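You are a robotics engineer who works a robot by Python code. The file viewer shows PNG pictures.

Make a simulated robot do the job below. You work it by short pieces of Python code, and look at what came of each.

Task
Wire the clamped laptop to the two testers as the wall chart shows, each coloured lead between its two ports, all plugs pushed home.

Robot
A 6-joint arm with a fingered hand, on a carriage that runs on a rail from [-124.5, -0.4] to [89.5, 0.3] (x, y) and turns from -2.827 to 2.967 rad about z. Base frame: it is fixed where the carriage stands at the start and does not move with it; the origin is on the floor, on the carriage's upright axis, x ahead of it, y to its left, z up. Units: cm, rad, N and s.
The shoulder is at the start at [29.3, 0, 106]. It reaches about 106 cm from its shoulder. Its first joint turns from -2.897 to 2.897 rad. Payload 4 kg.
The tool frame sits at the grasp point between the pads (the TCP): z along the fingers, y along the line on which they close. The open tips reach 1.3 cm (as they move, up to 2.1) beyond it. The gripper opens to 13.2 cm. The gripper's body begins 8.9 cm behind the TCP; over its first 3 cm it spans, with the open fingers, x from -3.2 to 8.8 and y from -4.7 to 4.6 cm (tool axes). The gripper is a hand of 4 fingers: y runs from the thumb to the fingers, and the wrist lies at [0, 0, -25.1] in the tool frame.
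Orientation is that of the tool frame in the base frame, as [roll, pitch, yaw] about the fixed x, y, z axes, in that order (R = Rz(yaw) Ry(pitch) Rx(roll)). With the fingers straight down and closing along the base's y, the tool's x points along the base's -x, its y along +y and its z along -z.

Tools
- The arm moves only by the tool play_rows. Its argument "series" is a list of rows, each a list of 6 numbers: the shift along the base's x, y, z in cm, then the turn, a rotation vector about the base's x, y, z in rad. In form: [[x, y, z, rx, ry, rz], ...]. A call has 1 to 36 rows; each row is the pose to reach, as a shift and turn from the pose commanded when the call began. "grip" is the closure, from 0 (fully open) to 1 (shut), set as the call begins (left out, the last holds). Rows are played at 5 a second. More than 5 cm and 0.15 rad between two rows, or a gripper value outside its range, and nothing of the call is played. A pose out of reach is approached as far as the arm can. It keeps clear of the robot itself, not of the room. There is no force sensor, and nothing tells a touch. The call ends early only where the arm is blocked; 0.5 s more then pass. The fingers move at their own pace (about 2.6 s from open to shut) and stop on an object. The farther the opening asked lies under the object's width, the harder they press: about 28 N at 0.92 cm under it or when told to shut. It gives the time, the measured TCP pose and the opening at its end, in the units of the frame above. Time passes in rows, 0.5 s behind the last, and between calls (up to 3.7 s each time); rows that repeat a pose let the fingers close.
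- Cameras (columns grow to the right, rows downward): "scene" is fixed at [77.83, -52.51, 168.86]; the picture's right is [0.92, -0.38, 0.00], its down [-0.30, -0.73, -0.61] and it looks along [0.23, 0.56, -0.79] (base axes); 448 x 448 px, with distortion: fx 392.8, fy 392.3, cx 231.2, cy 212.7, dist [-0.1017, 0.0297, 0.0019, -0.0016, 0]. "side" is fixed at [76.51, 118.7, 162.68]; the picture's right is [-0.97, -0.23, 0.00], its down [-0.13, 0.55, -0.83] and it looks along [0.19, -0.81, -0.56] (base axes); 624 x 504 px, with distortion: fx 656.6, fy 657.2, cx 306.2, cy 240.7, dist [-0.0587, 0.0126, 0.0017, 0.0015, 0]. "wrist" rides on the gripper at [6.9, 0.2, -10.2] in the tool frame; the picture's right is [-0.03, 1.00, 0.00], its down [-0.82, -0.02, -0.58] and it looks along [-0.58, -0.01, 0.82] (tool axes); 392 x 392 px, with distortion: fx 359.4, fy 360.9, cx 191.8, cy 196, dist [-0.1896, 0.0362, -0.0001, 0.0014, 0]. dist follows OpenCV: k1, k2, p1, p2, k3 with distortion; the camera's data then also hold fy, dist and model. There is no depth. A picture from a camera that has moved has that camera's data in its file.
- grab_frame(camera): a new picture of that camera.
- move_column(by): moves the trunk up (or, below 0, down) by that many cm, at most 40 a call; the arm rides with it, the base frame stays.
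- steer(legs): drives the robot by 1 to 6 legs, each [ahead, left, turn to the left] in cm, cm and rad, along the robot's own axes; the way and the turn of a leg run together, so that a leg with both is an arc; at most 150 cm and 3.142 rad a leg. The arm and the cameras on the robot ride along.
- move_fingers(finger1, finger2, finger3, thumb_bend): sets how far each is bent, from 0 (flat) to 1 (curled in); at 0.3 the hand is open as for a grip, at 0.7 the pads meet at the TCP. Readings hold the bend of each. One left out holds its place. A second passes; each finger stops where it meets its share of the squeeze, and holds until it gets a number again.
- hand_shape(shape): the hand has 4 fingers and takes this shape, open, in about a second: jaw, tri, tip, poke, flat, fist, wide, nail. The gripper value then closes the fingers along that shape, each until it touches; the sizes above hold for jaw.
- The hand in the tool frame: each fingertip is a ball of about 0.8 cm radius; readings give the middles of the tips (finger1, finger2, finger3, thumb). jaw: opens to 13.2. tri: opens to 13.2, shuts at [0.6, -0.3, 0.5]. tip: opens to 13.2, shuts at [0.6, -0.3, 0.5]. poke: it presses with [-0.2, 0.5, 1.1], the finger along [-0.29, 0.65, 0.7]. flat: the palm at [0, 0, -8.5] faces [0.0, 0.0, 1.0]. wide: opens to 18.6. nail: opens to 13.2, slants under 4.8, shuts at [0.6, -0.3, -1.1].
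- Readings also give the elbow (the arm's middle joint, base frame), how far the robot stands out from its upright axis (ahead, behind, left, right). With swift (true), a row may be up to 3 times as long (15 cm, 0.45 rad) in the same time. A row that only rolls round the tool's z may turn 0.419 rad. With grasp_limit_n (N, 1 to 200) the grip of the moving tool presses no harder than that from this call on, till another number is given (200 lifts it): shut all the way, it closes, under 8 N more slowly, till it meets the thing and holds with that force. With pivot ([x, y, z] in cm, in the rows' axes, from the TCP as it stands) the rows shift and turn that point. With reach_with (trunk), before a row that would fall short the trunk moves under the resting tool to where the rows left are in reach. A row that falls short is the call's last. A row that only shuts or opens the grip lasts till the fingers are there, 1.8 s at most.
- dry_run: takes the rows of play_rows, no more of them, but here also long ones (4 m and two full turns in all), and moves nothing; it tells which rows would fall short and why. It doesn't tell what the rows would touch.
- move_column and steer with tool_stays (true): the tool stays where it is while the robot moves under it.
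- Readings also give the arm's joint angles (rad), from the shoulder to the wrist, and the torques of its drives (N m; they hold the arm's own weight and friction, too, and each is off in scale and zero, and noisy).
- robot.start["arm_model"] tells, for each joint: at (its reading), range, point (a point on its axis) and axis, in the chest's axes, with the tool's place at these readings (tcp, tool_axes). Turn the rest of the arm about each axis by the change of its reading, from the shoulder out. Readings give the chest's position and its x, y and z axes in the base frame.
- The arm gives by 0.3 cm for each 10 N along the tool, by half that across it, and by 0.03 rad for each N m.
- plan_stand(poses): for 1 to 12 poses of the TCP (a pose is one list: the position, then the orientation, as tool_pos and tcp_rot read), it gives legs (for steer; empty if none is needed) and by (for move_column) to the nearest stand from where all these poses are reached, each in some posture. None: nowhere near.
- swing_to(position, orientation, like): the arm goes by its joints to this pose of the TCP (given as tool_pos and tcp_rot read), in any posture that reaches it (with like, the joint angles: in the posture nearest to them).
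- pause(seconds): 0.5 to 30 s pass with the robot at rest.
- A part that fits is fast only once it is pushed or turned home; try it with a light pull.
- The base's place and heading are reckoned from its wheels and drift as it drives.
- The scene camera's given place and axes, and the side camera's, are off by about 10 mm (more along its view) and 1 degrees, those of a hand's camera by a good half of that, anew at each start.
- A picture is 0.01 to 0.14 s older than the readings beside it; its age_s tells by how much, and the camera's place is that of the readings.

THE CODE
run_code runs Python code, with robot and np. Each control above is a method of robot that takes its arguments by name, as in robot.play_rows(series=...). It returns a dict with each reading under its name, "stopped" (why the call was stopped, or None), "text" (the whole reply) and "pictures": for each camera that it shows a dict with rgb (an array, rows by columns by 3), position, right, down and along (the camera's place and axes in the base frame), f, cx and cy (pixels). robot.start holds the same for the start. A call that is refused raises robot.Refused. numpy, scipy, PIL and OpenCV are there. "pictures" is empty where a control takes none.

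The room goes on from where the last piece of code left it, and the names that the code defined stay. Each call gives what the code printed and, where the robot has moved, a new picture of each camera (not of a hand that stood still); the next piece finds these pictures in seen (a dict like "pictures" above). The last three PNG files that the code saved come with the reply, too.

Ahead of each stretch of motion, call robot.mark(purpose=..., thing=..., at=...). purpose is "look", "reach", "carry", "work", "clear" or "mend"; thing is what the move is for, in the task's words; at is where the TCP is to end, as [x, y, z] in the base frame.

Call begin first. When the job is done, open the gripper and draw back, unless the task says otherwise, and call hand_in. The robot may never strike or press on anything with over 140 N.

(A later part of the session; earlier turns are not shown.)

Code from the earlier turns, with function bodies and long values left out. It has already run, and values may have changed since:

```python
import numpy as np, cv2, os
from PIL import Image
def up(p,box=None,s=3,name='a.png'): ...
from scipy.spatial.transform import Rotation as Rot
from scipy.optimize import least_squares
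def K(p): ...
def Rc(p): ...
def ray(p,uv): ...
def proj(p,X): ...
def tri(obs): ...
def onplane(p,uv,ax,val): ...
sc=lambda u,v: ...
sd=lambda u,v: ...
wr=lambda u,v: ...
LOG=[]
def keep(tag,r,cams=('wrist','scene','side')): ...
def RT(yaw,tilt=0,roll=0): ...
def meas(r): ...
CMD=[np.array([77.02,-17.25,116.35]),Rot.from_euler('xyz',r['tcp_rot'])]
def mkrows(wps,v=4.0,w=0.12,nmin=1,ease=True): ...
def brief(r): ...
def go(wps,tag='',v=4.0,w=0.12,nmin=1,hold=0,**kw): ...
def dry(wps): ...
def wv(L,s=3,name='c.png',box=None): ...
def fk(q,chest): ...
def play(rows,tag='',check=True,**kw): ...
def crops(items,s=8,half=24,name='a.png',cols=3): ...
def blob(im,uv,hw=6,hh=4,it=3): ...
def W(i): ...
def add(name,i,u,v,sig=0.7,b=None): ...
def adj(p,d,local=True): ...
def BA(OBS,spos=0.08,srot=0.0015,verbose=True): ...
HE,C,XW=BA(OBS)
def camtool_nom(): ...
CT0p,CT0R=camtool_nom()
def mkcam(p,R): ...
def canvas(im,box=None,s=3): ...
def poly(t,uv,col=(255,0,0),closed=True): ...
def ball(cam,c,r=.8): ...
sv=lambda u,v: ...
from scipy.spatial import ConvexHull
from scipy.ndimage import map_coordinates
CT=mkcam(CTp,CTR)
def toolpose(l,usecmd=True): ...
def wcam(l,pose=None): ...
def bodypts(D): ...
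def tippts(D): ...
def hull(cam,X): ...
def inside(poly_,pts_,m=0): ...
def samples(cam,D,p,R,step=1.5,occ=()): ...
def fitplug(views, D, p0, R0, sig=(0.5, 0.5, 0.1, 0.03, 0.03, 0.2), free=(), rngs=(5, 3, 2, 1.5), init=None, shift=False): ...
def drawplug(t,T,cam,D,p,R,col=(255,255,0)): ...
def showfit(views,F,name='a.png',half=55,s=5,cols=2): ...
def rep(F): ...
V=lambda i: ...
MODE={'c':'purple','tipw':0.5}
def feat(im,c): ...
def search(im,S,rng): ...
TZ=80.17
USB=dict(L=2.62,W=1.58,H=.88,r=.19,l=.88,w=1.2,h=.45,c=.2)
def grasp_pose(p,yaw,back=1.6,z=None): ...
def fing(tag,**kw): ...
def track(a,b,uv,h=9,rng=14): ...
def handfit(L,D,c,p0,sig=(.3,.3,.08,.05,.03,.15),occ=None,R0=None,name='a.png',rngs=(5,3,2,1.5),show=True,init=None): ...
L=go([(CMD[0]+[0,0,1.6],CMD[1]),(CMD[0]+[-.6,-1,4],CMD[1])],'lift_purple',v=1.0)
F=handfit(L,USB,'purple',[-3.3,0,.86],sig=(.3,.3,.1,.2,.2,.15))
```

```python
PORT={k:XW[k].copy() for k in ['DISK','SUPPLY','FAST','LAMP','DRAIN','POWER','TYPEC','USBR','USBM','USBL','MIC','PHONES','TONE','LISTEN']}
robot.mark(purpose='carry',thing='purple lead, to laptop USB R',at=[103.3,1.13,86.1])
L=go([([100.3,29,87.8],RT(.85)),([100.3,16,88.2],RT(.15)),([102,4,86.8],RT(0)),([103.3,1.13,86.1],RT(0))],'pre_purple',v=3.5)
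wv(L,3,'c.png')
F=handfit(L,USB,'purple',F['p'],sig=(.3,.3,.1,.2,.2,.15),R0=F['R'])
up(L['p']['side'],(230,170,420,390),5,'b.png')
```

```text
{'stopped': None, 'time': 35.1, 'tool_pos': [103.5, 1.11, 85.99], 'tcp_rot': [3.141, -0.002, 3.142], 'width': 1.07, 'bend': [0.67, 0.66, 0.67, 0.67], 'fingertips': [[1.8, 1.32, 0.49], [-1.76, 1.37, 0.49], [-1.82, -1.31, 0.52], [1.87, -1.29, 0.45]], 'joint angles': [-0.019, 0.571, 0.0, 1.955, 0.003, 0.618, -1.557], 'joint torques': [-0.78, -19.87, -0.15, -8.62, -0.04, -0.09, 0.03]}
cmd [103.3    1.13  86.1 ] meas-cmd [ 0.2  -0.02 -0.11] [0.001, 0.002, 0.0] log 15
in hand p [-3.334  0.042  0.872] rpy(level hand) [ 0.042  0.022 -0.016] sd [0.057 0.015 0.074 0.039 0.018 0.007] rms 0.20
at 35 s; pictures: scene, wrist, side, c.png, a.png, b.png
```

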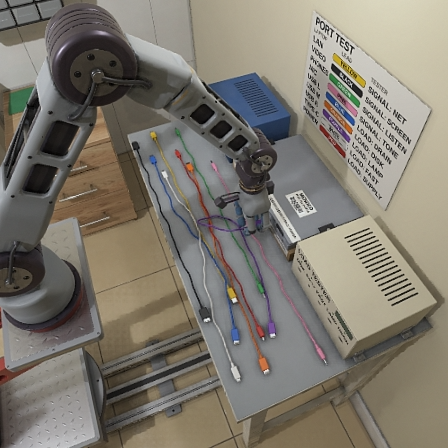

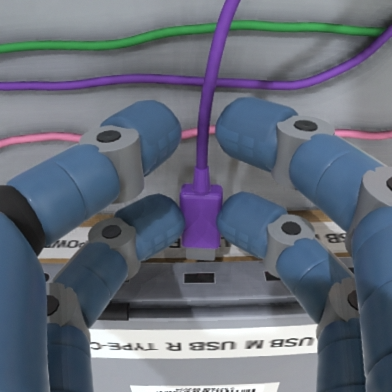

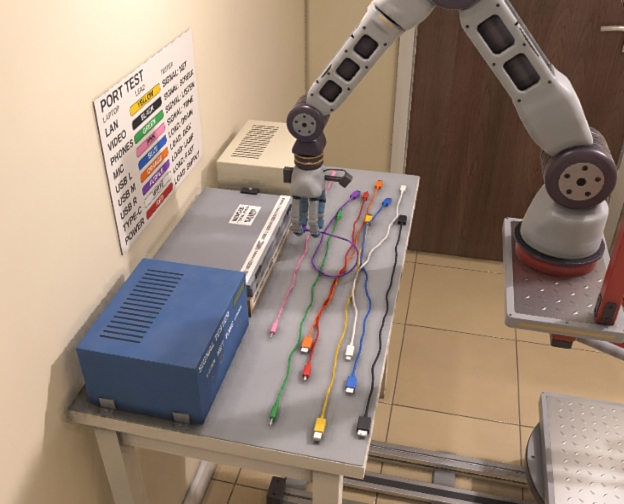

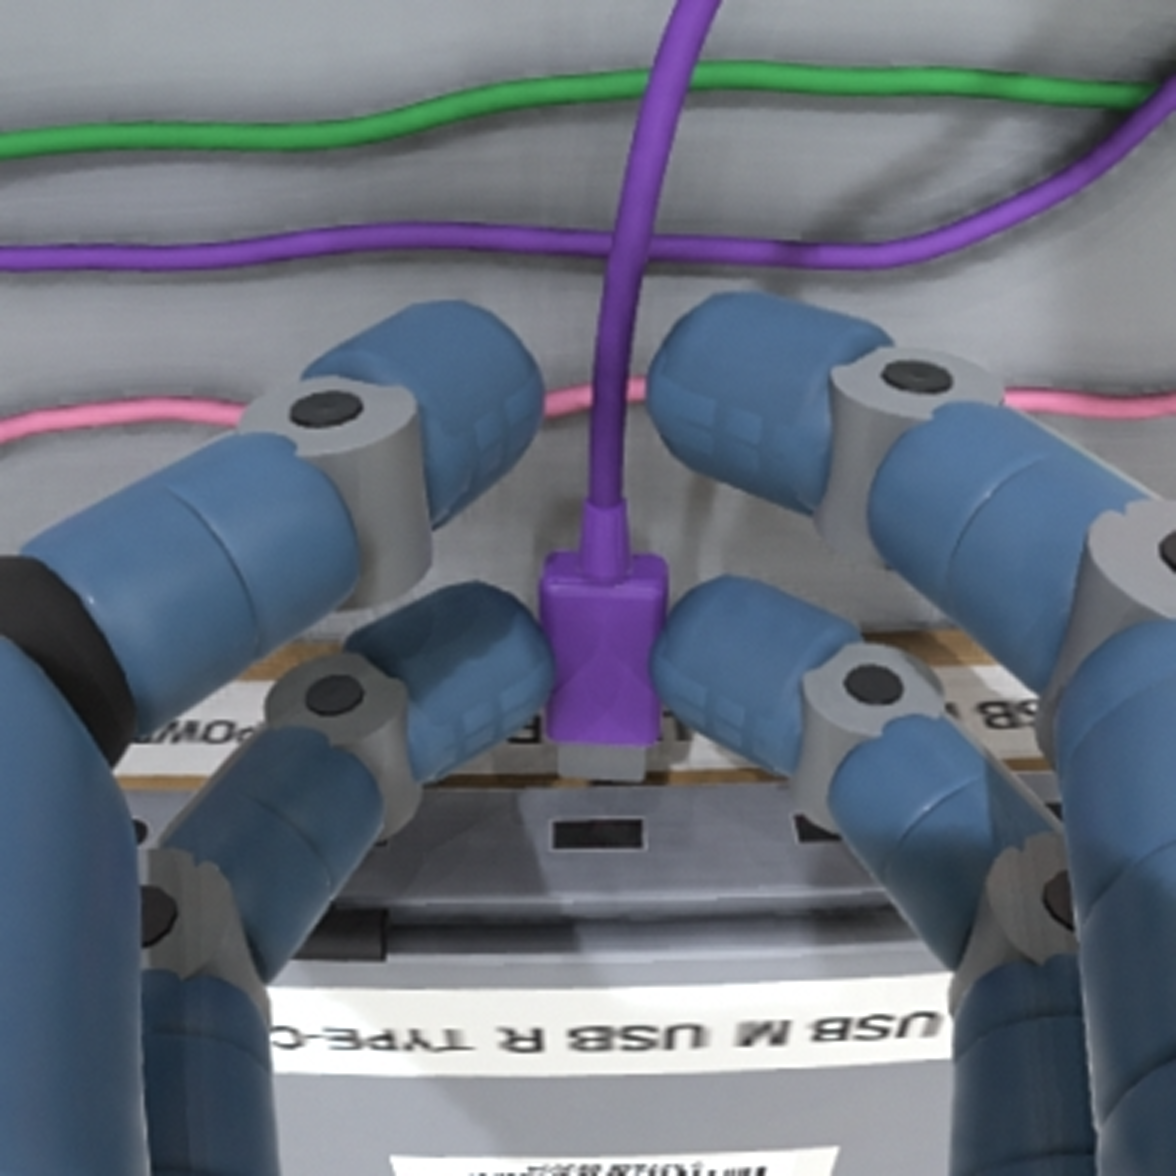

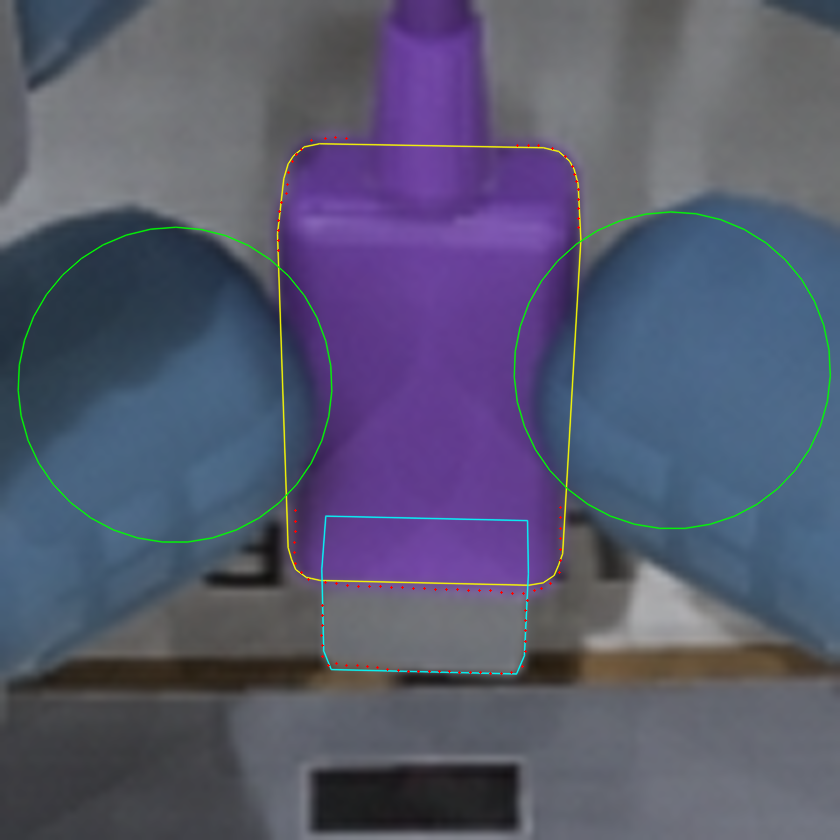

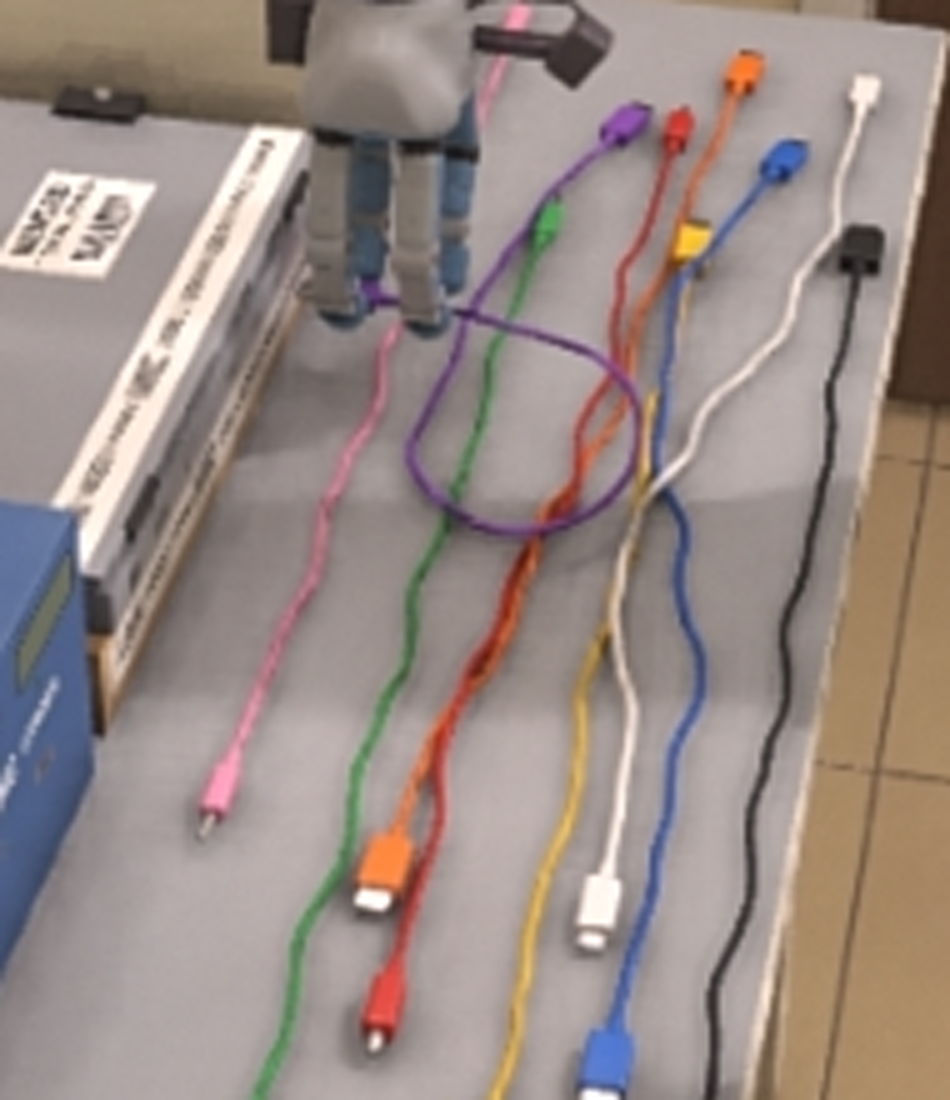

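```python
def occluders(L,m=0):
    ft=np.array(L['r']['fingertips']);out=[]
    for k,q in enumerate(ft):
        s=1 if k<2 else -1;y=q[1]*s;x=1.8 if k in(0,3) else -1.8
        J=[(y,.5),(y+1.47,-1.45),(2.95+.75*y,-4.5),(3.2,-8.5)] if k!=3 else [(y,.5),(y+.75,-1.9),(2.2+.75*y,-5.5),(3.2,-8.8)]
        for n,(a,b) in enumerate(zip(J[:-1],J[1:])):
            if x>0 and n==2: continue
            r=(.78 if n==0 else .95)+m
            pts_=np.vstack([ball(CT,[x+dx,s*c[0],c[1]],r if c is a else .95+m) for c in(a,b) for dx in((-.15,.15) if(n==0 and c is a) else(-.35,.35))])
            out.append(pts_[ConvexHull(pts_).vertices])
    out+=[np.array([[-5,205],[25,230],[52,270],[56,400],[-5,400]]),np.array([[397,195],[350,235],[350,400],[397,400]])]
    return out
PS={'usb':(1.33,.58),'c':(.97,.4),'pow':(.68,),'jack':(.48,),'hdmi':(1.53,.58),'lan':(1.3,.95)}
FACE={'lap':dict(x=108.73,z=85.24,y0=-6.05,dy=3.6,names=['POWER','TYPEC','USBR','USBM','USBL','MIC','PHONES','VIDEO','LAN'],types=['pow','c','usb','usb','usb','jack','jack','hdmi','lan']),
'load':dict(x=108.75,z=85.26,y0=-33.42,dy=4.6,names=['DRAIN','LAMP','FAST','SUPPLY','DISK'],types=['usb','usb','c','pow','usb']),
'sig':dict(x=108.6,z=85.3,y0=34.02,dy=4.6,names=['SCREEN','TONE','NET','LISTEN'],types=['hdmi','jack','lan','jack'])}
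def portpos(name):
    for f in FACE.values():
        if name in f['names']: i=f['names'].index(name);return np.array([f['x'],f['y0']+i*f['dy'],f['z']]),f['types'][i],f
def outline(sz,n=7):
    if len(sz)==1:
        a=np.linspace(0,2*np.pi,16,endpoint=False);N=np.stack([0*a,np.cos(a),np.sin(a)],1);return N*sz[0]/2,N
    t=np.linspace(-.4,.4,n);u=np.linspace(-.25,.25,4);X=[];N=[]
    for s in(-1,1):
        X+=[[0,a*sz[0],s*sz[1]/2] for a in t]+[[0,s*sz[0]/2,a*sz[1]] for a in u];N+=[[0,0,s]]*n+[[0,s,0]]*4
    return np.array(X),np.array(N,float)
def portfit(L,name,occ=None,skip=(),free=False,img='b.png',spos=.1,rngs=(4,2.5,1.5),extra=(),show=True,d0=(0,0,0)):
    im=L['p']['wrist']['rgb'];g=cv2.GaussianBlur(cv2.cvtColor(im,cv2.COLOR_RGB2GRAY).astype(np.float32),(0,0),.5)
    if occ is None: occ=occluders(L)
    occ=list(occ)+list(extra);c0,ty,f=portpos(name);p,R=toolpose(L)
    x=np.zeros(8);x[:3]=d0
    def geo(x):
        X=[];N=[]
        for n,t in zip(f['names'],f['types']):
            if n in skip: continue
            sz=np.array(PS[t])+(x[6:6+len(PS[t])] if t==ty else 0);a,b=outline(sz);X.append(a+portpos(n)[0]);N.append(b)
        return np.vstack(X),np.vstack(N),wcam(None,(p+x[:3],Rot.from_rotvec(x[3:6])*R))
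    for rng in rngs:
        X,N,cam=geo(x);uv=proj(cam,X);tg=proj(cam,X+.01*np.cross(N,[1,0,0]))-uv;n=np.stack([tg[:,1],-tg[:,0]],1);n/=np.linalg.norm(n,axis=1)[:,None]
        n*=np.sign(((proj(cam,X+.01*N)-uv)*n).sum(1))[:,None]
        cc=(X-cam['position'])@Rc(cam).T
        ok=(uv>4).all(1)&(uv<387).all(1)&(np.abs(cc[:,0]/cc[:,2])<.8)
        for o in occ: ok&=~inside(o,uv,-1.5)
        ts=np.arange(-rng-1,rng+1.01,.25);xy=uv[:,None]+ts[None,:,None]*n[:,None];Vv=map_coordinates(g,[xy[...,1],xy[...,0]],order=1,mode='nearest')
        G=np.clip(Vv[:,4:]-Vv[:,:-4],0,None);tt=ts[2:-2];j=(G*np.exp(-.5*(tt/rng)**2)).argmax(1);off=[]
        for gg,k in zip(G,j):
            lo,hi=max(0,k-4),min(len(gg),k+5);w=np.clip(gg[lo:hi]-.6*gg[k],0,None);off.append((w*tt[lo:hi]).sum()/(w.sum()+1e-9))
        ok&=G.max(1)>8;T_=uv+np.array(off)[:,None]*n
        def res(x):
            X,N,cam=geo(x);e=((proj(cam,X[ok])-T_[ok])*n[ok]).sum(1);c=max(.4,rng/4)
            return np.r_[np.sign(e)*c*np.sqrt(np.log1p((e/c)**2))/.6,x[:3]/spos,x[3:6]/.002,x[6:]/(.2 if free else .01)]
        s=least_squares(res,x,x_scale=.1);x=s.x
    X,N,cam=geo(x);sdv=np.sqrt(np.diag(np.linalg.inv(s.jac.T@s.jac)));pose=(p+x[:3],Rot.from_rotvec(x[3:6])*R)
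    print('port fit: tool',pose[0],'shift',x[:3],'sd',sdv[:3],'rot',x[3:6],'dsize',x[6:],'n',ok.sum(),'rms %.2f'%(np.sqrt(np.mean(s.fun**2))*.6))
    if show:
        t,T=canvas(im,(20,215,372,325),4)
        for q in T(proj(cam,X)): cv2.circle(t,(int(round(q[0])),int(round(q[1]))),1,(255,255,0),-1)
        for q in T(T_[ok]): cv2.circle(t,(int(round(q[0])),int(round(q[1]))),1,(255,0,0),-1)
        for o in occ: poly(t,T(o),(0,160,0))
        Image.fromarray(t).save(img)
    return pose
def report(pose,F,name):
    p,R=pose;c0,ty,f=portpos(name);D=F['D'];tip=p+R.apply(F['p']+F['R'].apply([D['l'],0,0]));rpy=(R*F['R']).as_euler('xyz')
    print('tip - port',tip-c0,'plug rpy',rpy,'body front - face %.2f'%((p+R.apply(F['p']))[0]-c0[0]));return tip-c0,rpy
USB=dict(L=2.64,W=1.575,H=.9,r=.2,l=.81,w=1.2,h=.45,c=.2)
for i in (8,12,13,14,15):
    F=handfit(LOG[i],USB,'purple',[-3.3,0,.82],sig=(.3,.3,.2,.2,.2,.15),occ=occluders(LOG[i]))
pose=portfit(L,'USBR',free=True,spos=.2)
report(pose,F,'USBR')
wv(L,10,'c.png',(150,220,250,310))
```

```text
in hand p [-3.373 -0.044  0.822] rpy(level hand) [-0.018  0.005 -0.004] sd [0.075 0.009 0.079 0.026 0.017 0.006] rms 0.13
in hand p [-3.349  0.003  0.866] rpy(level hand) [-0.008  0.005 -0.012] sd [0.073 0.009 0.078 0.028 0.017 0.006] rms 0.13
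in hand p [-3.344 -0.027  0.888] rpy(level hand) [-0.007  0.008 -0.017] sd [0.086 0.011 0.091 0.035 0.02  0.009] rms 0.11
in hand p [-3.434  0.003  0.861] rpy(level hand) [ 0.047 -0.048 -0.013] sd [0.1   0.022 0.093 0.039 0.044 0.012] rms 0.10
in hand p [-3.348  0.045  0.84 ] rpy(level hand) [ 0.071 -0.003 -0.016] sd [0.076 0.014 0.082 0.031 0.018 0.008] rms 0.12
port fit: tool [103.38    1.183  85.959] shift [-0.041  0.055 -0.042] sd [0.148 0.015 0.134] rot [0. 0. 0.] dsize [-0.02  -0.024] n 22 rms 0.13
tip - port [-1.193  0.076 -0.126] plug rpy [ 0.073 -0.001 -0.014] body front - face -2.00
at 35 s; pictures: a.png, b.png, c.png
```

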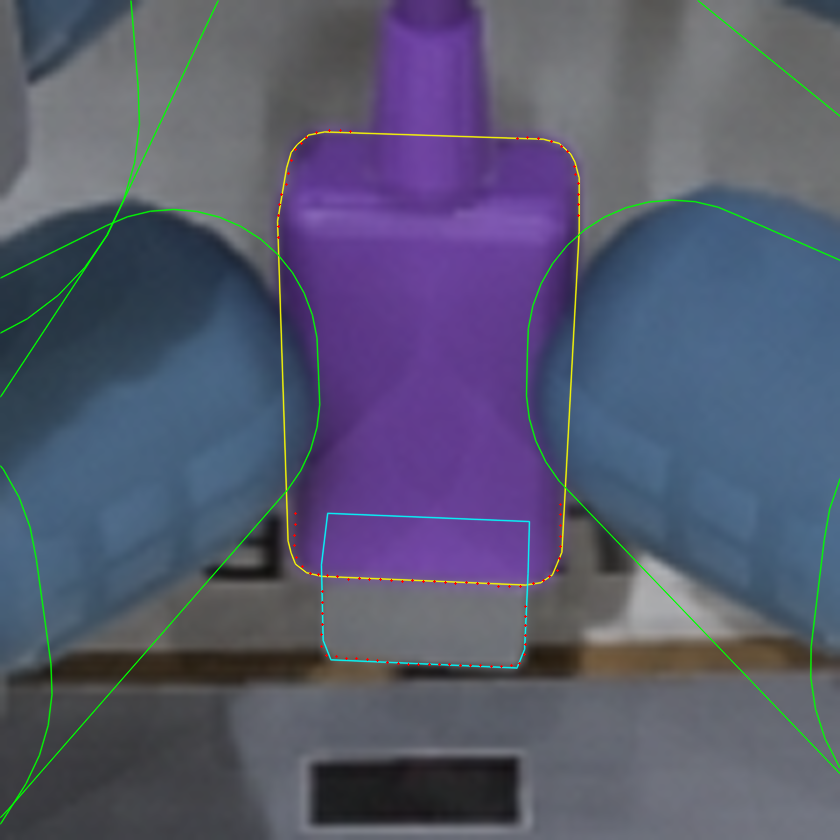

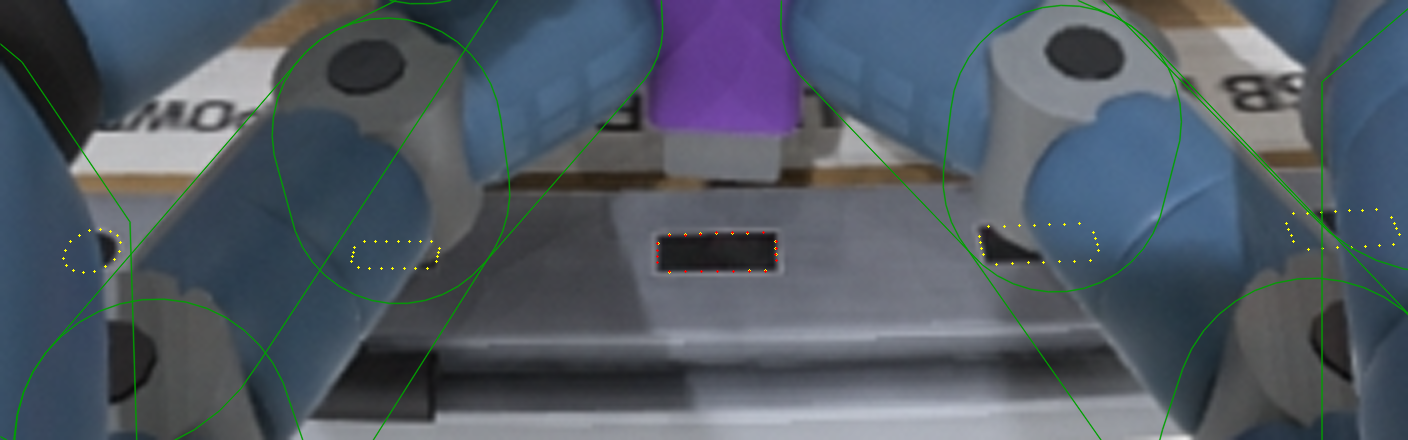

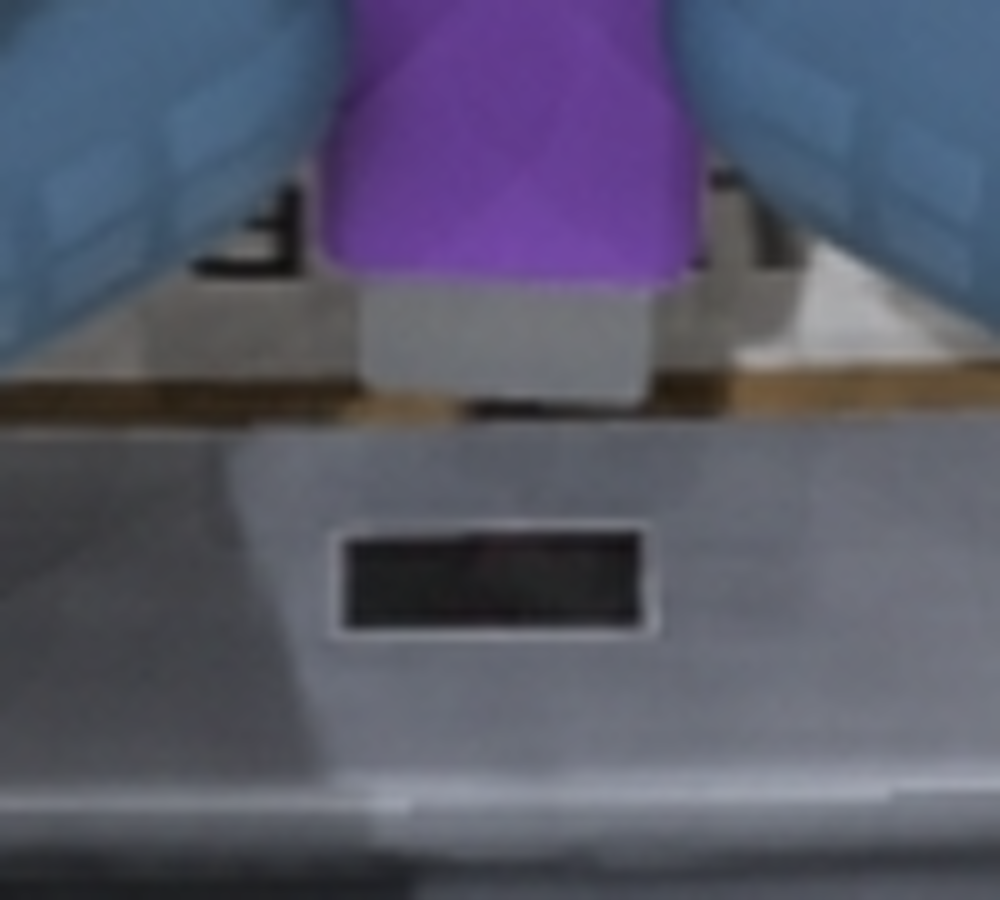

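```python
def aim(pose,F,name,gap,gain=(1,1,1),off=(0,0,0),rpy_des=(0,0,0)):
    # new command that puts the tip 'gap' before the port's face, plug square
    p,R=pose;c0,ty,f=portpos(name);tipT=F['p']+F['R'].apply([F['D']['l'],0,0])
    rv=(Rot.from_euler('xyz',rpy_des)*(R*F['R']).inv()).as_rotvec()*gain;dR=Rot.from_rotvec(rv)
    pd=c0+[-gap,0,0]+np.array(off)-(dR*R).apply(tipT)
    return CMD[0]+pd-p,dR*CMD[1]
def look(L,name,c,F,sig=(.15,.2,.08,.1,.06,.1),**kw):
    F=handfit(L,F['D'],c,F['p'],sig=sig,occ=occluders(L),R0=F['R'])
    tiphull=hull(CT,F['R'].apply(np.vstack([tippts(F['D']),bodypts(F['D'])]))+F['p'])[0]
    pose=portfit(L,name,extra=[tiphull],**kw);report(pose,F,name);return pose,F
PS['usb']=(1.31,.56)
tgt=aim(pose,F,'USBR',.25,gain=(.9,0,1));print(tgt[0]-CMD[0])
robot.mark(purpose='work',thing='purple plug into laptop USB R',at=[105.4,1.1,86.2])
L=go([tgt],'near_purple',nmin=2)
pose,F=look(L,'USBR','purple',F)
wv(L,10,'c.png',(150,220,250,310))
```

```text
[ 0.944 -0.077  0.129]
{'stopped': None, 'time': 36.0, 'tool_pos': [104.28, 0.9, 86.27], 'tcp_rot': [-3.077, 0.005, -3.125], 'width': 1.08, 'bend': [0.67, 0.66, 0.67, 0.67], 'fingertips': [[1.8, 1.32, 0.49], [-1.77, 1.41, 0.57], [-1.82, -1.31, 0.52], [1.87, -1.29, 0.45]], 'joint angles': [-0.047, 0.578, 0.0, 1.93, -0.106, 0.634, -1.454], 'joint torques': [0.08, -19.51, -0.47, -9.16, 0.01, -0.14, 0.02]}
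cmd [104.244   1.053  86.229] meas-cmd [ 0.036 -0.153  0.041] [0.001, -0.005, 0.003] log 16
in hand p [-3.351  0.043  0.865] rpy(level hand) [ 0.066 -0.002 -0.014] sd [0.054 0.013 0.058 0.029 0.015 0.008] rms 0.13
port fit: tool [104.23    1.056  86.23 ] shift [-0.032  0.062 -0.047] sd [0.072 0.018 0.069] rot [0. 0. 0.] dsize [0.001 0.   ] n 12 rms 0.17
tip - port [-0.335 -0.049  0.145] plug rpy [ 0.003 -0.007  0.002] body front - face -1.14
at 36 s; pictures: scene, wrist, side, a.png, b.png, c.png
```

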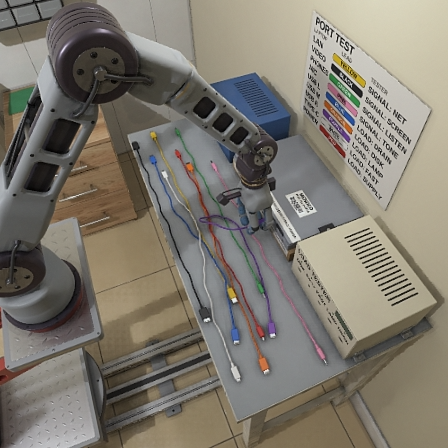

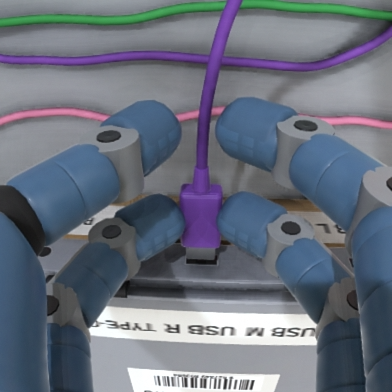

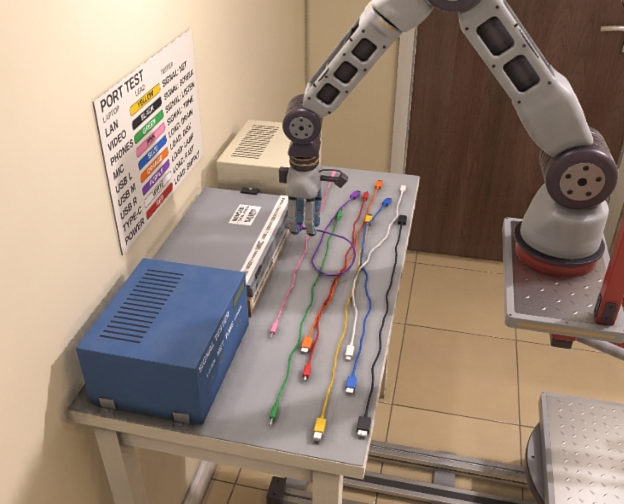

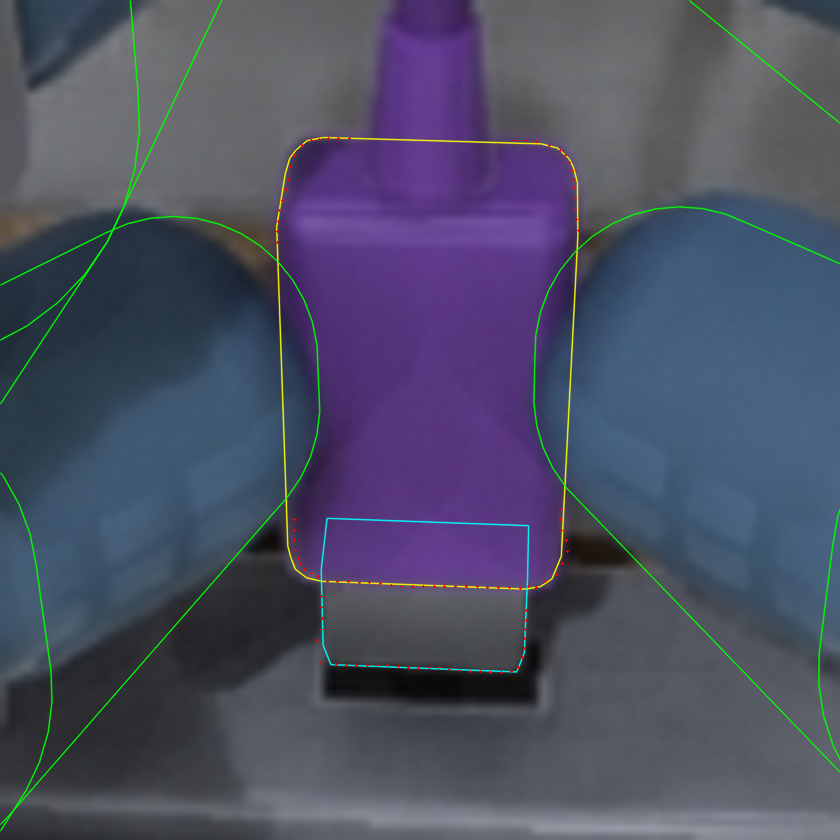

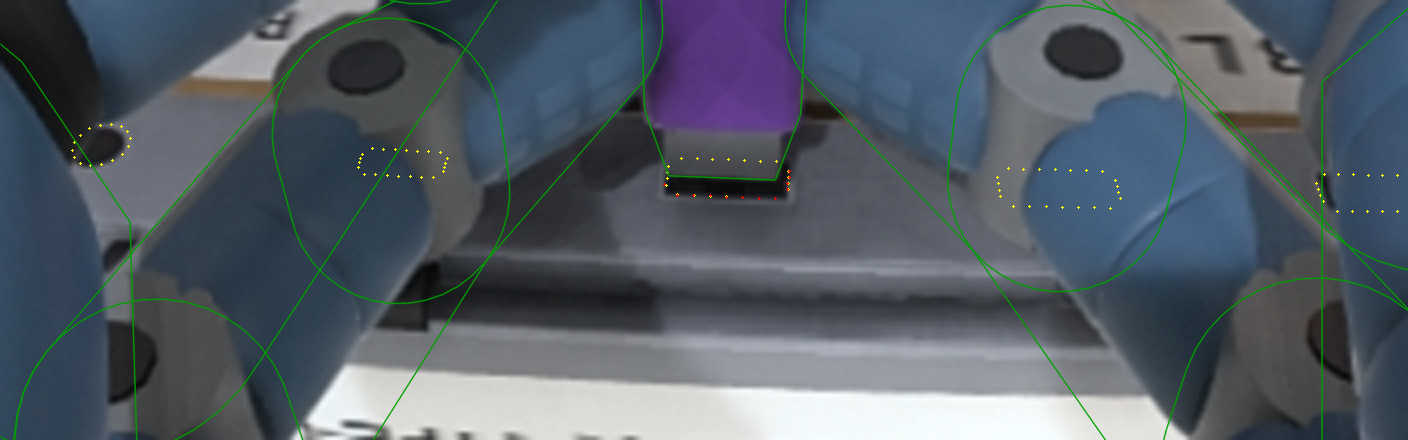

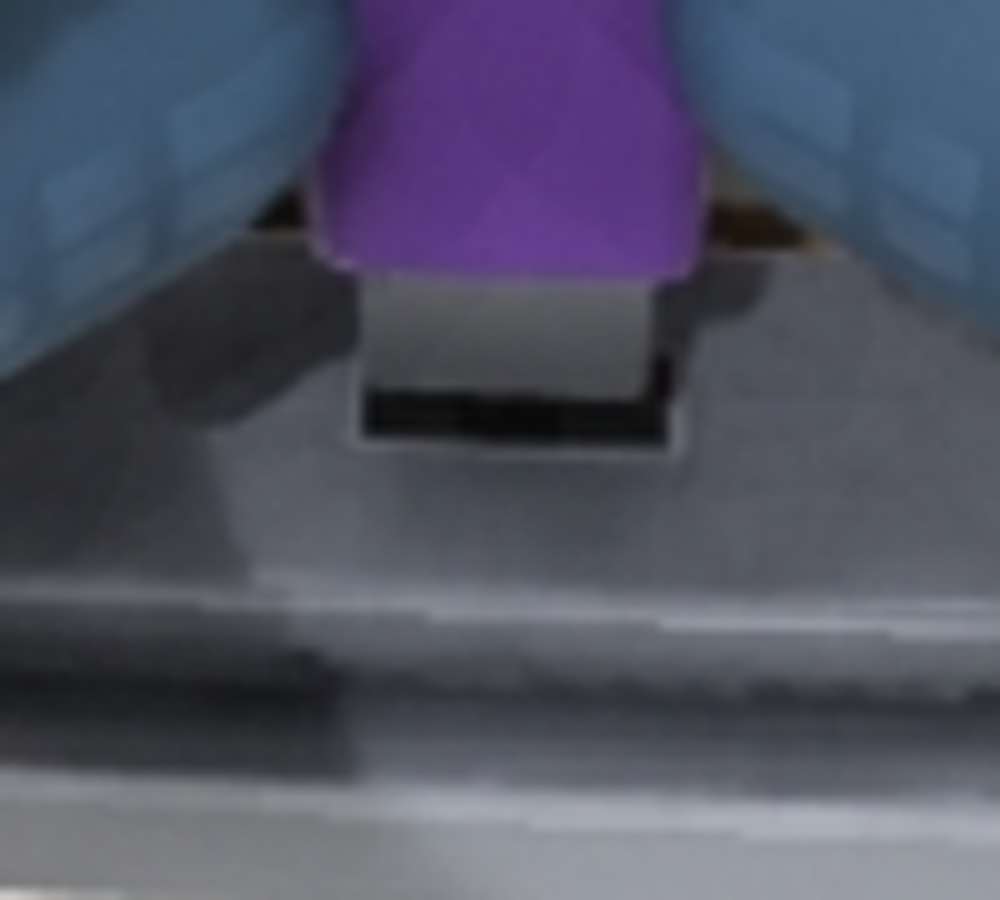

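```python
L=play([[.1,.04,-.13,0,0,0],[.35,.04,-.13,0,0,0],[.7,.04,-.13,0,0,0]],'in1_purple')
pose,F=look(L,'USBR','purple',F)
wv(L,10,'c.png',(150,200,250,300))
```

```text
{'stopped': None, 'time': 37.1, 'tool_pos': [104.83, 1.19, 86.12], 'tcp_rot': [-3.077, 0.0, -3.125], 'width': 1.08, 'bend': [0.67, 0.67, 0.67, 0.67], 'fingertips': [[1.8, 1.32, 0.49], [-1.77, 1.32, 0.38], [-1.78, -1.41, 0.44], [1.87, -1.29, 0.45]], 'joint angles': [-0.049, 0.592, 0.0, 1.911, -0.105, 0.644, -1.454], 'joint torques': [0.59, -20.44, 0.0, -12.74, -0.02, -0.96, -0.01]}
cmd [104.944   1.093  86.099] meas-cmd [-0.114  0.097  0.021] [0.001, -0.0, 0.003] log 17
in hand p [-3.398 -0.034  0.82 ] rpy(level hand) [ 0.075 -0.02  -0.02 ] sd [0.061 0.019 0.062 0.036 0.022 0.01 ] rms 0.19
port fit: tool [104.856   1.179  86.086] shift [0. 0. 0.] sd [0.1 0.1 0.1] rot [0. 0. 0.] dsize [0. 0.] n 0 rms 0.00
tip - port [ 0.335 -0.003  0.046] plug rpy [ 0.011 -0.021 -0.002] body front - face -0.47
at 37 s; pictures: scene, wrist, side, a.png, b.png, c.png
```

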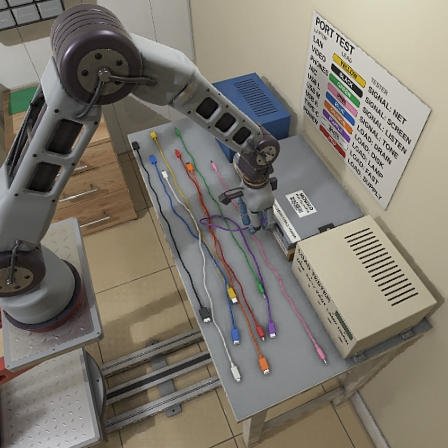

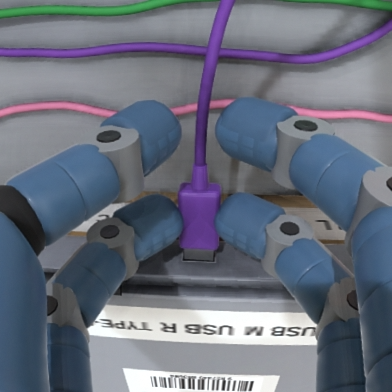

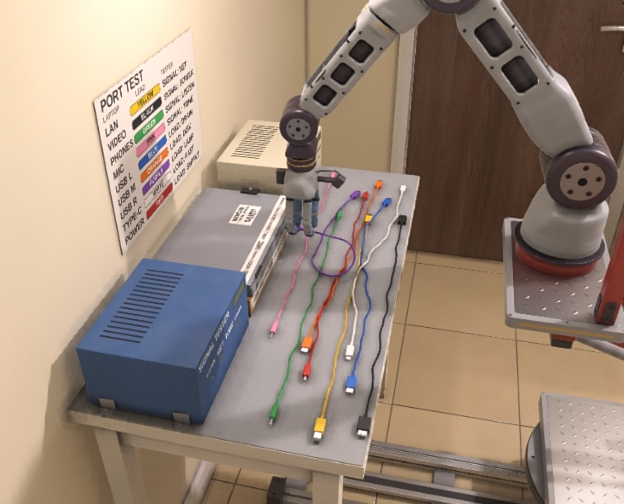

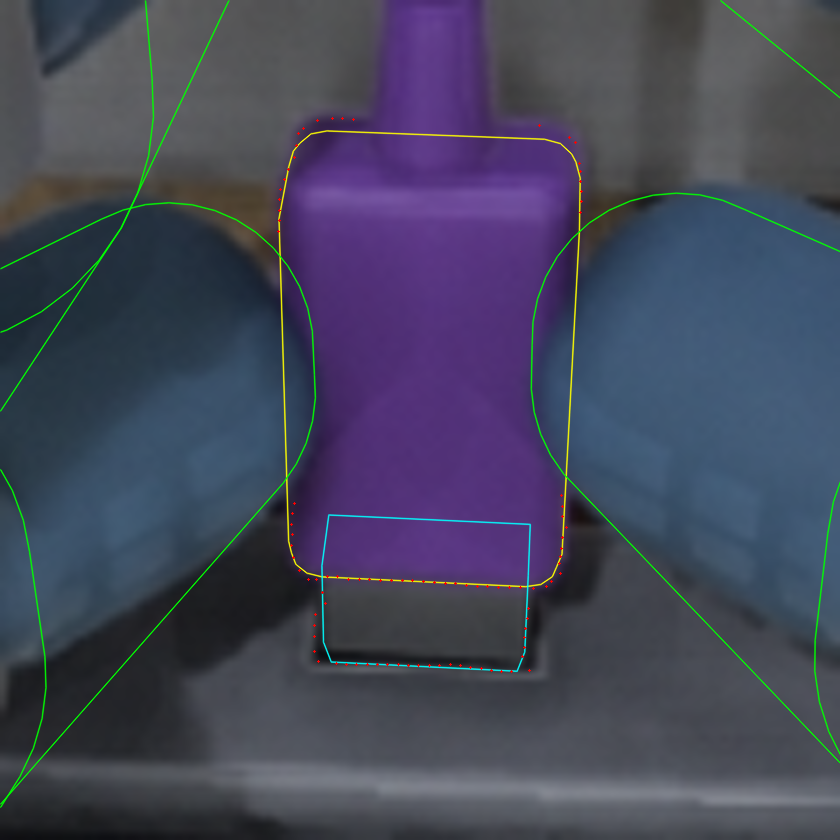

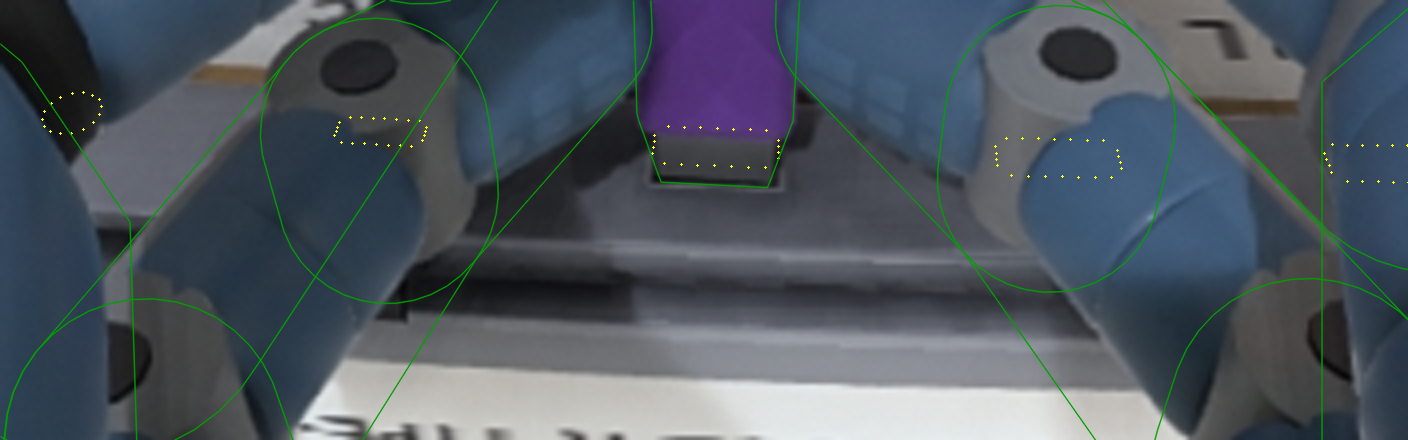

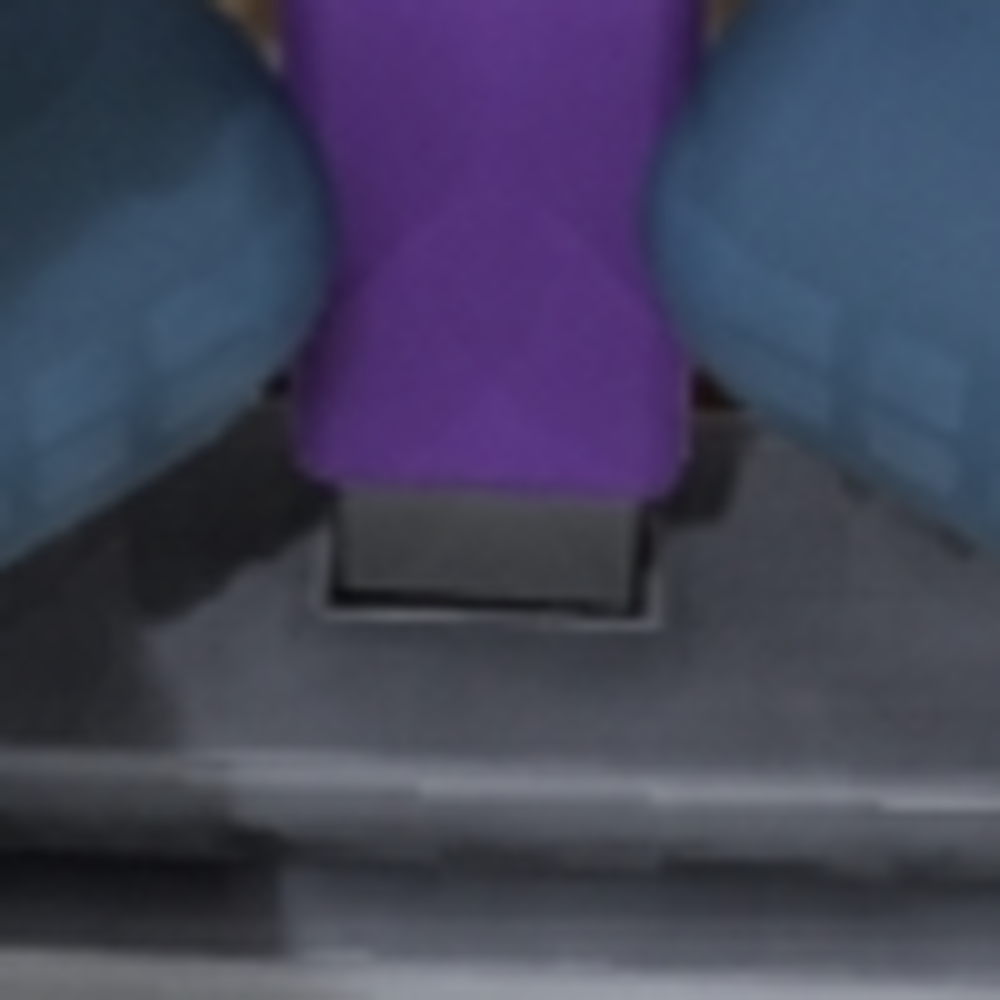

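```python
BOXES=[((108.73,-8.0,83.7),(132,24.8,87.35)),((108.9,-9.5,TZ),(132,26.4,83.7)),((108.75,-36.45,TZ),(128.7,-11.8,92.45)),((108.6,28.6,TZ),(128.6,53.3,92.45)),((82.4,-38.6,70),(133,55.2,TZ+.2))]
def cast(cam,uv):
    o,d=ray(cam,uv);best=1e9
    for lo,hi in BOXES:
        a=(np.array(lo)-o)/d;b=(np.array(hi)-o)/d;t0=np.minimum(a,b).max();t1=np.maximum(a,b).min()
        if 0<t0<t1: best=min(best,t0)
    return o+d*best if best<1e8 else None
def freemask(L,m=5):
    M=np.full((392,392),255,np.uint8)
    for o in occluders(L): cv2.fillPoly(M,[np.round(o).astype(np.int32)],0)
    M[150:272,170:232]=0;M[0:180,180:245]=0
    return cv2.erode(M,np.ones((2*m+1,2*m+1),np.uint8))
def relpose(Li,Lj,posei=None,verbose=True):
    posei=posei or toolpose(Li);ci=wcam(None,posei);p,R=toolpose(Lj)
    gi,gj=[cv2.GaussianBlur(cv2.cvtColor(l['p']['wrist']['rgb'],cv2.COLOR_RGB2GRAY).astype(np.float32),(0,0),1.) for l in(Li,Lj)]
    hp=lambda g:(lambda h:h/np.sqrt(cv2.GaussianBlur(h*h,(0,0),5)+9))(g-cv2.GaussianBlur(g,(0,0),4))
    G=np.hypot(cv2.Sobel(gi,-1,1,0),cv2.Sobel(gi,-1,0,1))*(freemask(Li)>0);G[:6]=G[-6:]=0;G[:,:6]=G[:,-6:]=0
    vv,uu=np.nonzero(G>45);k=np.random.RandomState(0).permutation(len(uu))[:2500];uv=np.stack([uu[k],vv[k]],1).astype(float)
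    X=[cast(ci,q) for q in uv];k=[x is not None for x in X];uv=uv[k];X=np.array([x for x in X if x is not None])
    q=np.round(proj(wcam(None,(p,R)),X)).astype(int);ok=(q>8).all(1)&(q<383).all(1);ok[ok]&=freemask(Lj)[q[ok,1],q[ok,0]]>0;uv=uv[ok];X=X[ok]
    x=np.zeros(6)
    for sg in(3,1.5,.01):
        a,b=[cv2.GaussianBlur(hp(g),(0,0),sg) for g in(gi,gj)];ref=map_coordinates(a,[uv[:,1],uv[:,0]],order=1)
        def res(x):
            q=proj(wcam(None,(p+x[:3],Rot.from_rotvec(x[3:])*R)),X);return np.r_[(map_coordinates(b,[q[:,1],q[:,0]],order=1,mode='nearest')-ref)/.8,x[:3]/.3,x[3:]/.003]
        s=least_squares(res,x+1e-4,loss='soft_l1',f_scale=.4,x_scale=[.1]*3+[.005]*3,diff_step=None);x=s.x
    out=(p+x[:3],Rot.from_rotvec(x[3:])*R)
    if verbose: print('pic move',out[0]-posei[0],(out[1]*posei[1].inv()).as_rotvec(),'| read move',p-toolpose(Li)[0],(R*toolpose(Li)[1].inv()).as_rotvec(),'n',len(X),'rms %.2f'%np.sqrt(np.mean(s.fun**2)))
    return out
relpose(LOG[15],LOG[16]);relpose(LOG[16],LOG[17]);relpose(LOG[15],LOG[17]);relpose(LOG[8],LOG[11]);relpose(LOG[8],LOG[13])
for i in (15,16,17):
    l=LOG[i];print(l['r']['tool_pos'],l['p']['wrist']['position'],l['p']['wrist']['age_s'],fk(l['r']['joint angles'],np.array(l['r']['chest position']))[0],l['r']['chest position'])
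r=robot.grab_frame(camera='wrist');print(r['text']);w=r['pictures']['wrist'];print(np.abs(w['rgb'].astype(int)-W(17)['rgb']).mean(),np.abs(seen['wrist']['rgb'].astype(int)-W(17)['rgb']).mean(),w['position'])
up(w,(150,200,250,300),10,'c.png')
```

```text
pic move [ 0.852 -0.121  0.226] [-0.065 -0.009  0.013] | read move [ 0.841 -0.135  0.276] [-0.065 -0.007  0.014] n 2101 rms 0.53
pic move [ 0.44   0.098 -0.23 ] [-0.     0.005  0.002] | read move [ 0.594  0.185 -0.191] [-0.001  0.005  0.   ] n 2026 rms 0.46
pic move [ 1.304  0.004 -0.023] [-0.071 -0.006  0.009] | read move [1.435 0.051 0.085] [-0.066 -0.002  0.015] n 1762 rms 0.52
pic move [0.022 0.1   0.433] [0.004 0.001 0.001] | read move [-0.033 -0.034  0.222] [ 0.001 -0.001  0.002] n 1970 rms 0.49
pic move [0.064 0.026 0.072] [0.002 0.    0.   ] | read move [ 0.007 -0.04   0.036] [ 0.001 -0.     0.   ] n 2049 rms 0.54
[103.5, 1.11, 85.99] [96.58  1.32 96.17] 0.038 [103.434   1.106  85.94 ] [52.24, 0.09, 105.95]
[104.28, 0.9, 86.27] [97.3   1.77 96.51] 0.042 [104.33    0.962  86.259] [52.25, 0.09, 105.95]
[104.83, 1.19, 86.12] [97.88  2.   96.25] 0.015 [104.785   1.083  86.022] [52.23, 0.09, 105.96]
taken
11.906926801332778 13.01232993197279 [97.88  2.   96.25]
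at 37 s; pictures: c.png
```

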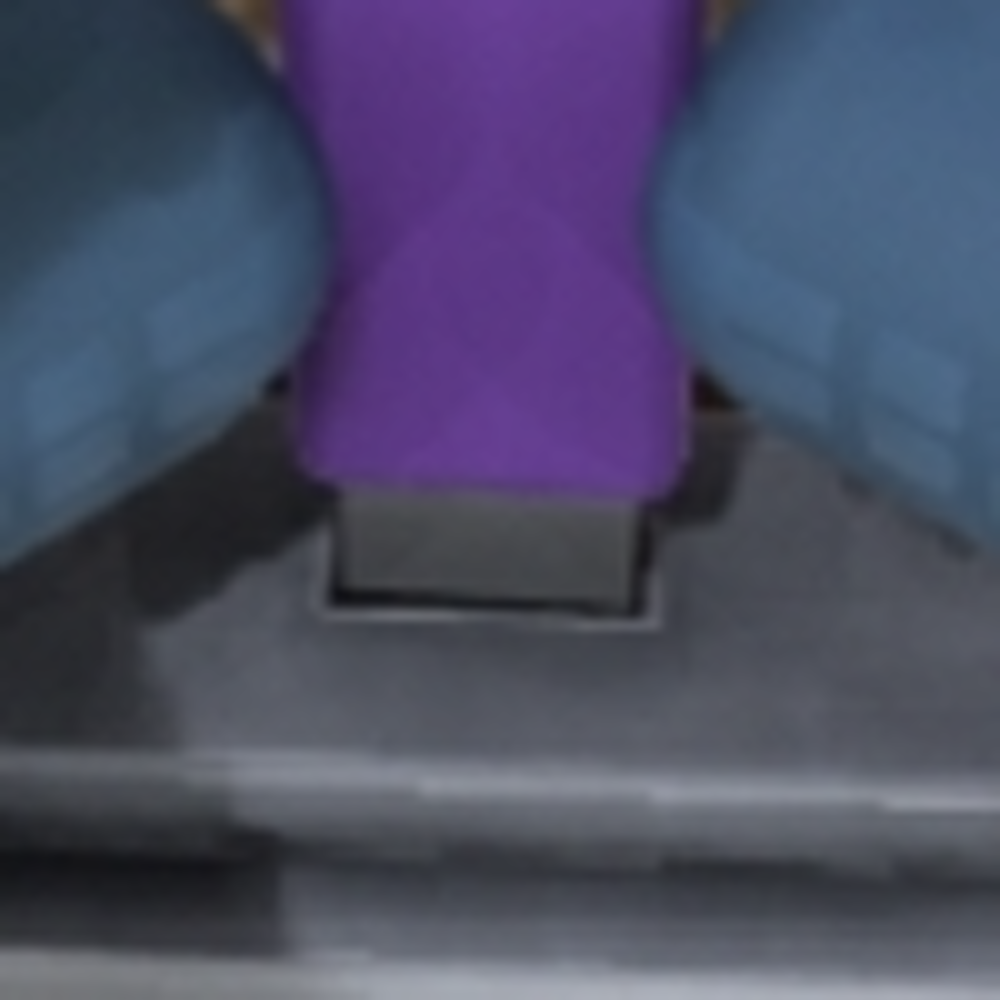

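```python
CH=np.array([52.245,0.09,105.953])
def toolpose(l,usecmd=True):
    pm,Rm=meas(l['r']);w=l['p']['wrist'];Rw=Rot.from_matrix(Rc(w).T)*CT0R.inv()
    ch=np.array(l['r']['chest position']);pf,Rf=fk(l['r']['joint angles'],ch)
    R=Rot.concatenate([Rm,Rw,Rf]).mean()
    return .25*pm+.25*(w['position']-R.apply(CT0p))+.5*(pf+FKB),R
d=np.array([meas(l['r'])[0]-fk(l['r']['joint angles'],np.array(l['r']['chest position']))[0] for l in LOG]);print(d.mean(0),d.std(0));FKB=d.mean(0)
L=play([[.1,-.03,.05,0,0,0],[.25,-.03,.06,0,0,0],[.4,-.03,.06,0,0,0]],'in2_purple')
relpose(LOG[16],L)
F=handfit(L,USB,'purple',F['p'],sig=(.3,.2,.1,.1,.1,.1),occ=occluders(L),R0=F['R'])
wv(L,10,'c.png',(150,200,250,300))
```

```text
[-0.041  0.032  0.009] [0.082 0.038 0.079]
{'stopped': None, 'time': 38.3, 'tool_pos': [105.24, 0.98, 86.13], 'tcp_rot': [-3.077, 0.0, -3.125], 'width': 1.07, 'bend': [0.67, 0.67, 0.67, 0.67], 'fingertips': [[1.8, 1.32, 0.49], [-1.77, 1.32, 0.38], [-1.86, -1.29, 0.48], [1.87, -1.29, 0.45]], 'joint angles': [-0.047, 0.597, 0.0, 1.899, -0.103, 0.651, -1.457], 'joint torques': [0.62, -20.36, -0.44, -12.63, -0.17, -1.2, 0.07]}
cmd [105.344   1.063  86.159] meas-cmd [-0.104 -0.083 -0.029] [0.001, -0.0, 0.003] log 18
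pic move [ 0.839  0.034 -0.137] [-0.001  0.004  0.002] | read move [ 0.885  0.052 -0.17 ] [ 0.     0.005 -0.   ] n 1843 rms 0.51
in hand p [-2.996  0.089  0.882] rpy(level hand) [ 0.062 -0.008  0.016] sd [0.063 0.022 0.07  0.044 0.037 0.01 ] rms 0.19
at 38 s; pictures: scene, wrist, side, a.png, c.png
```

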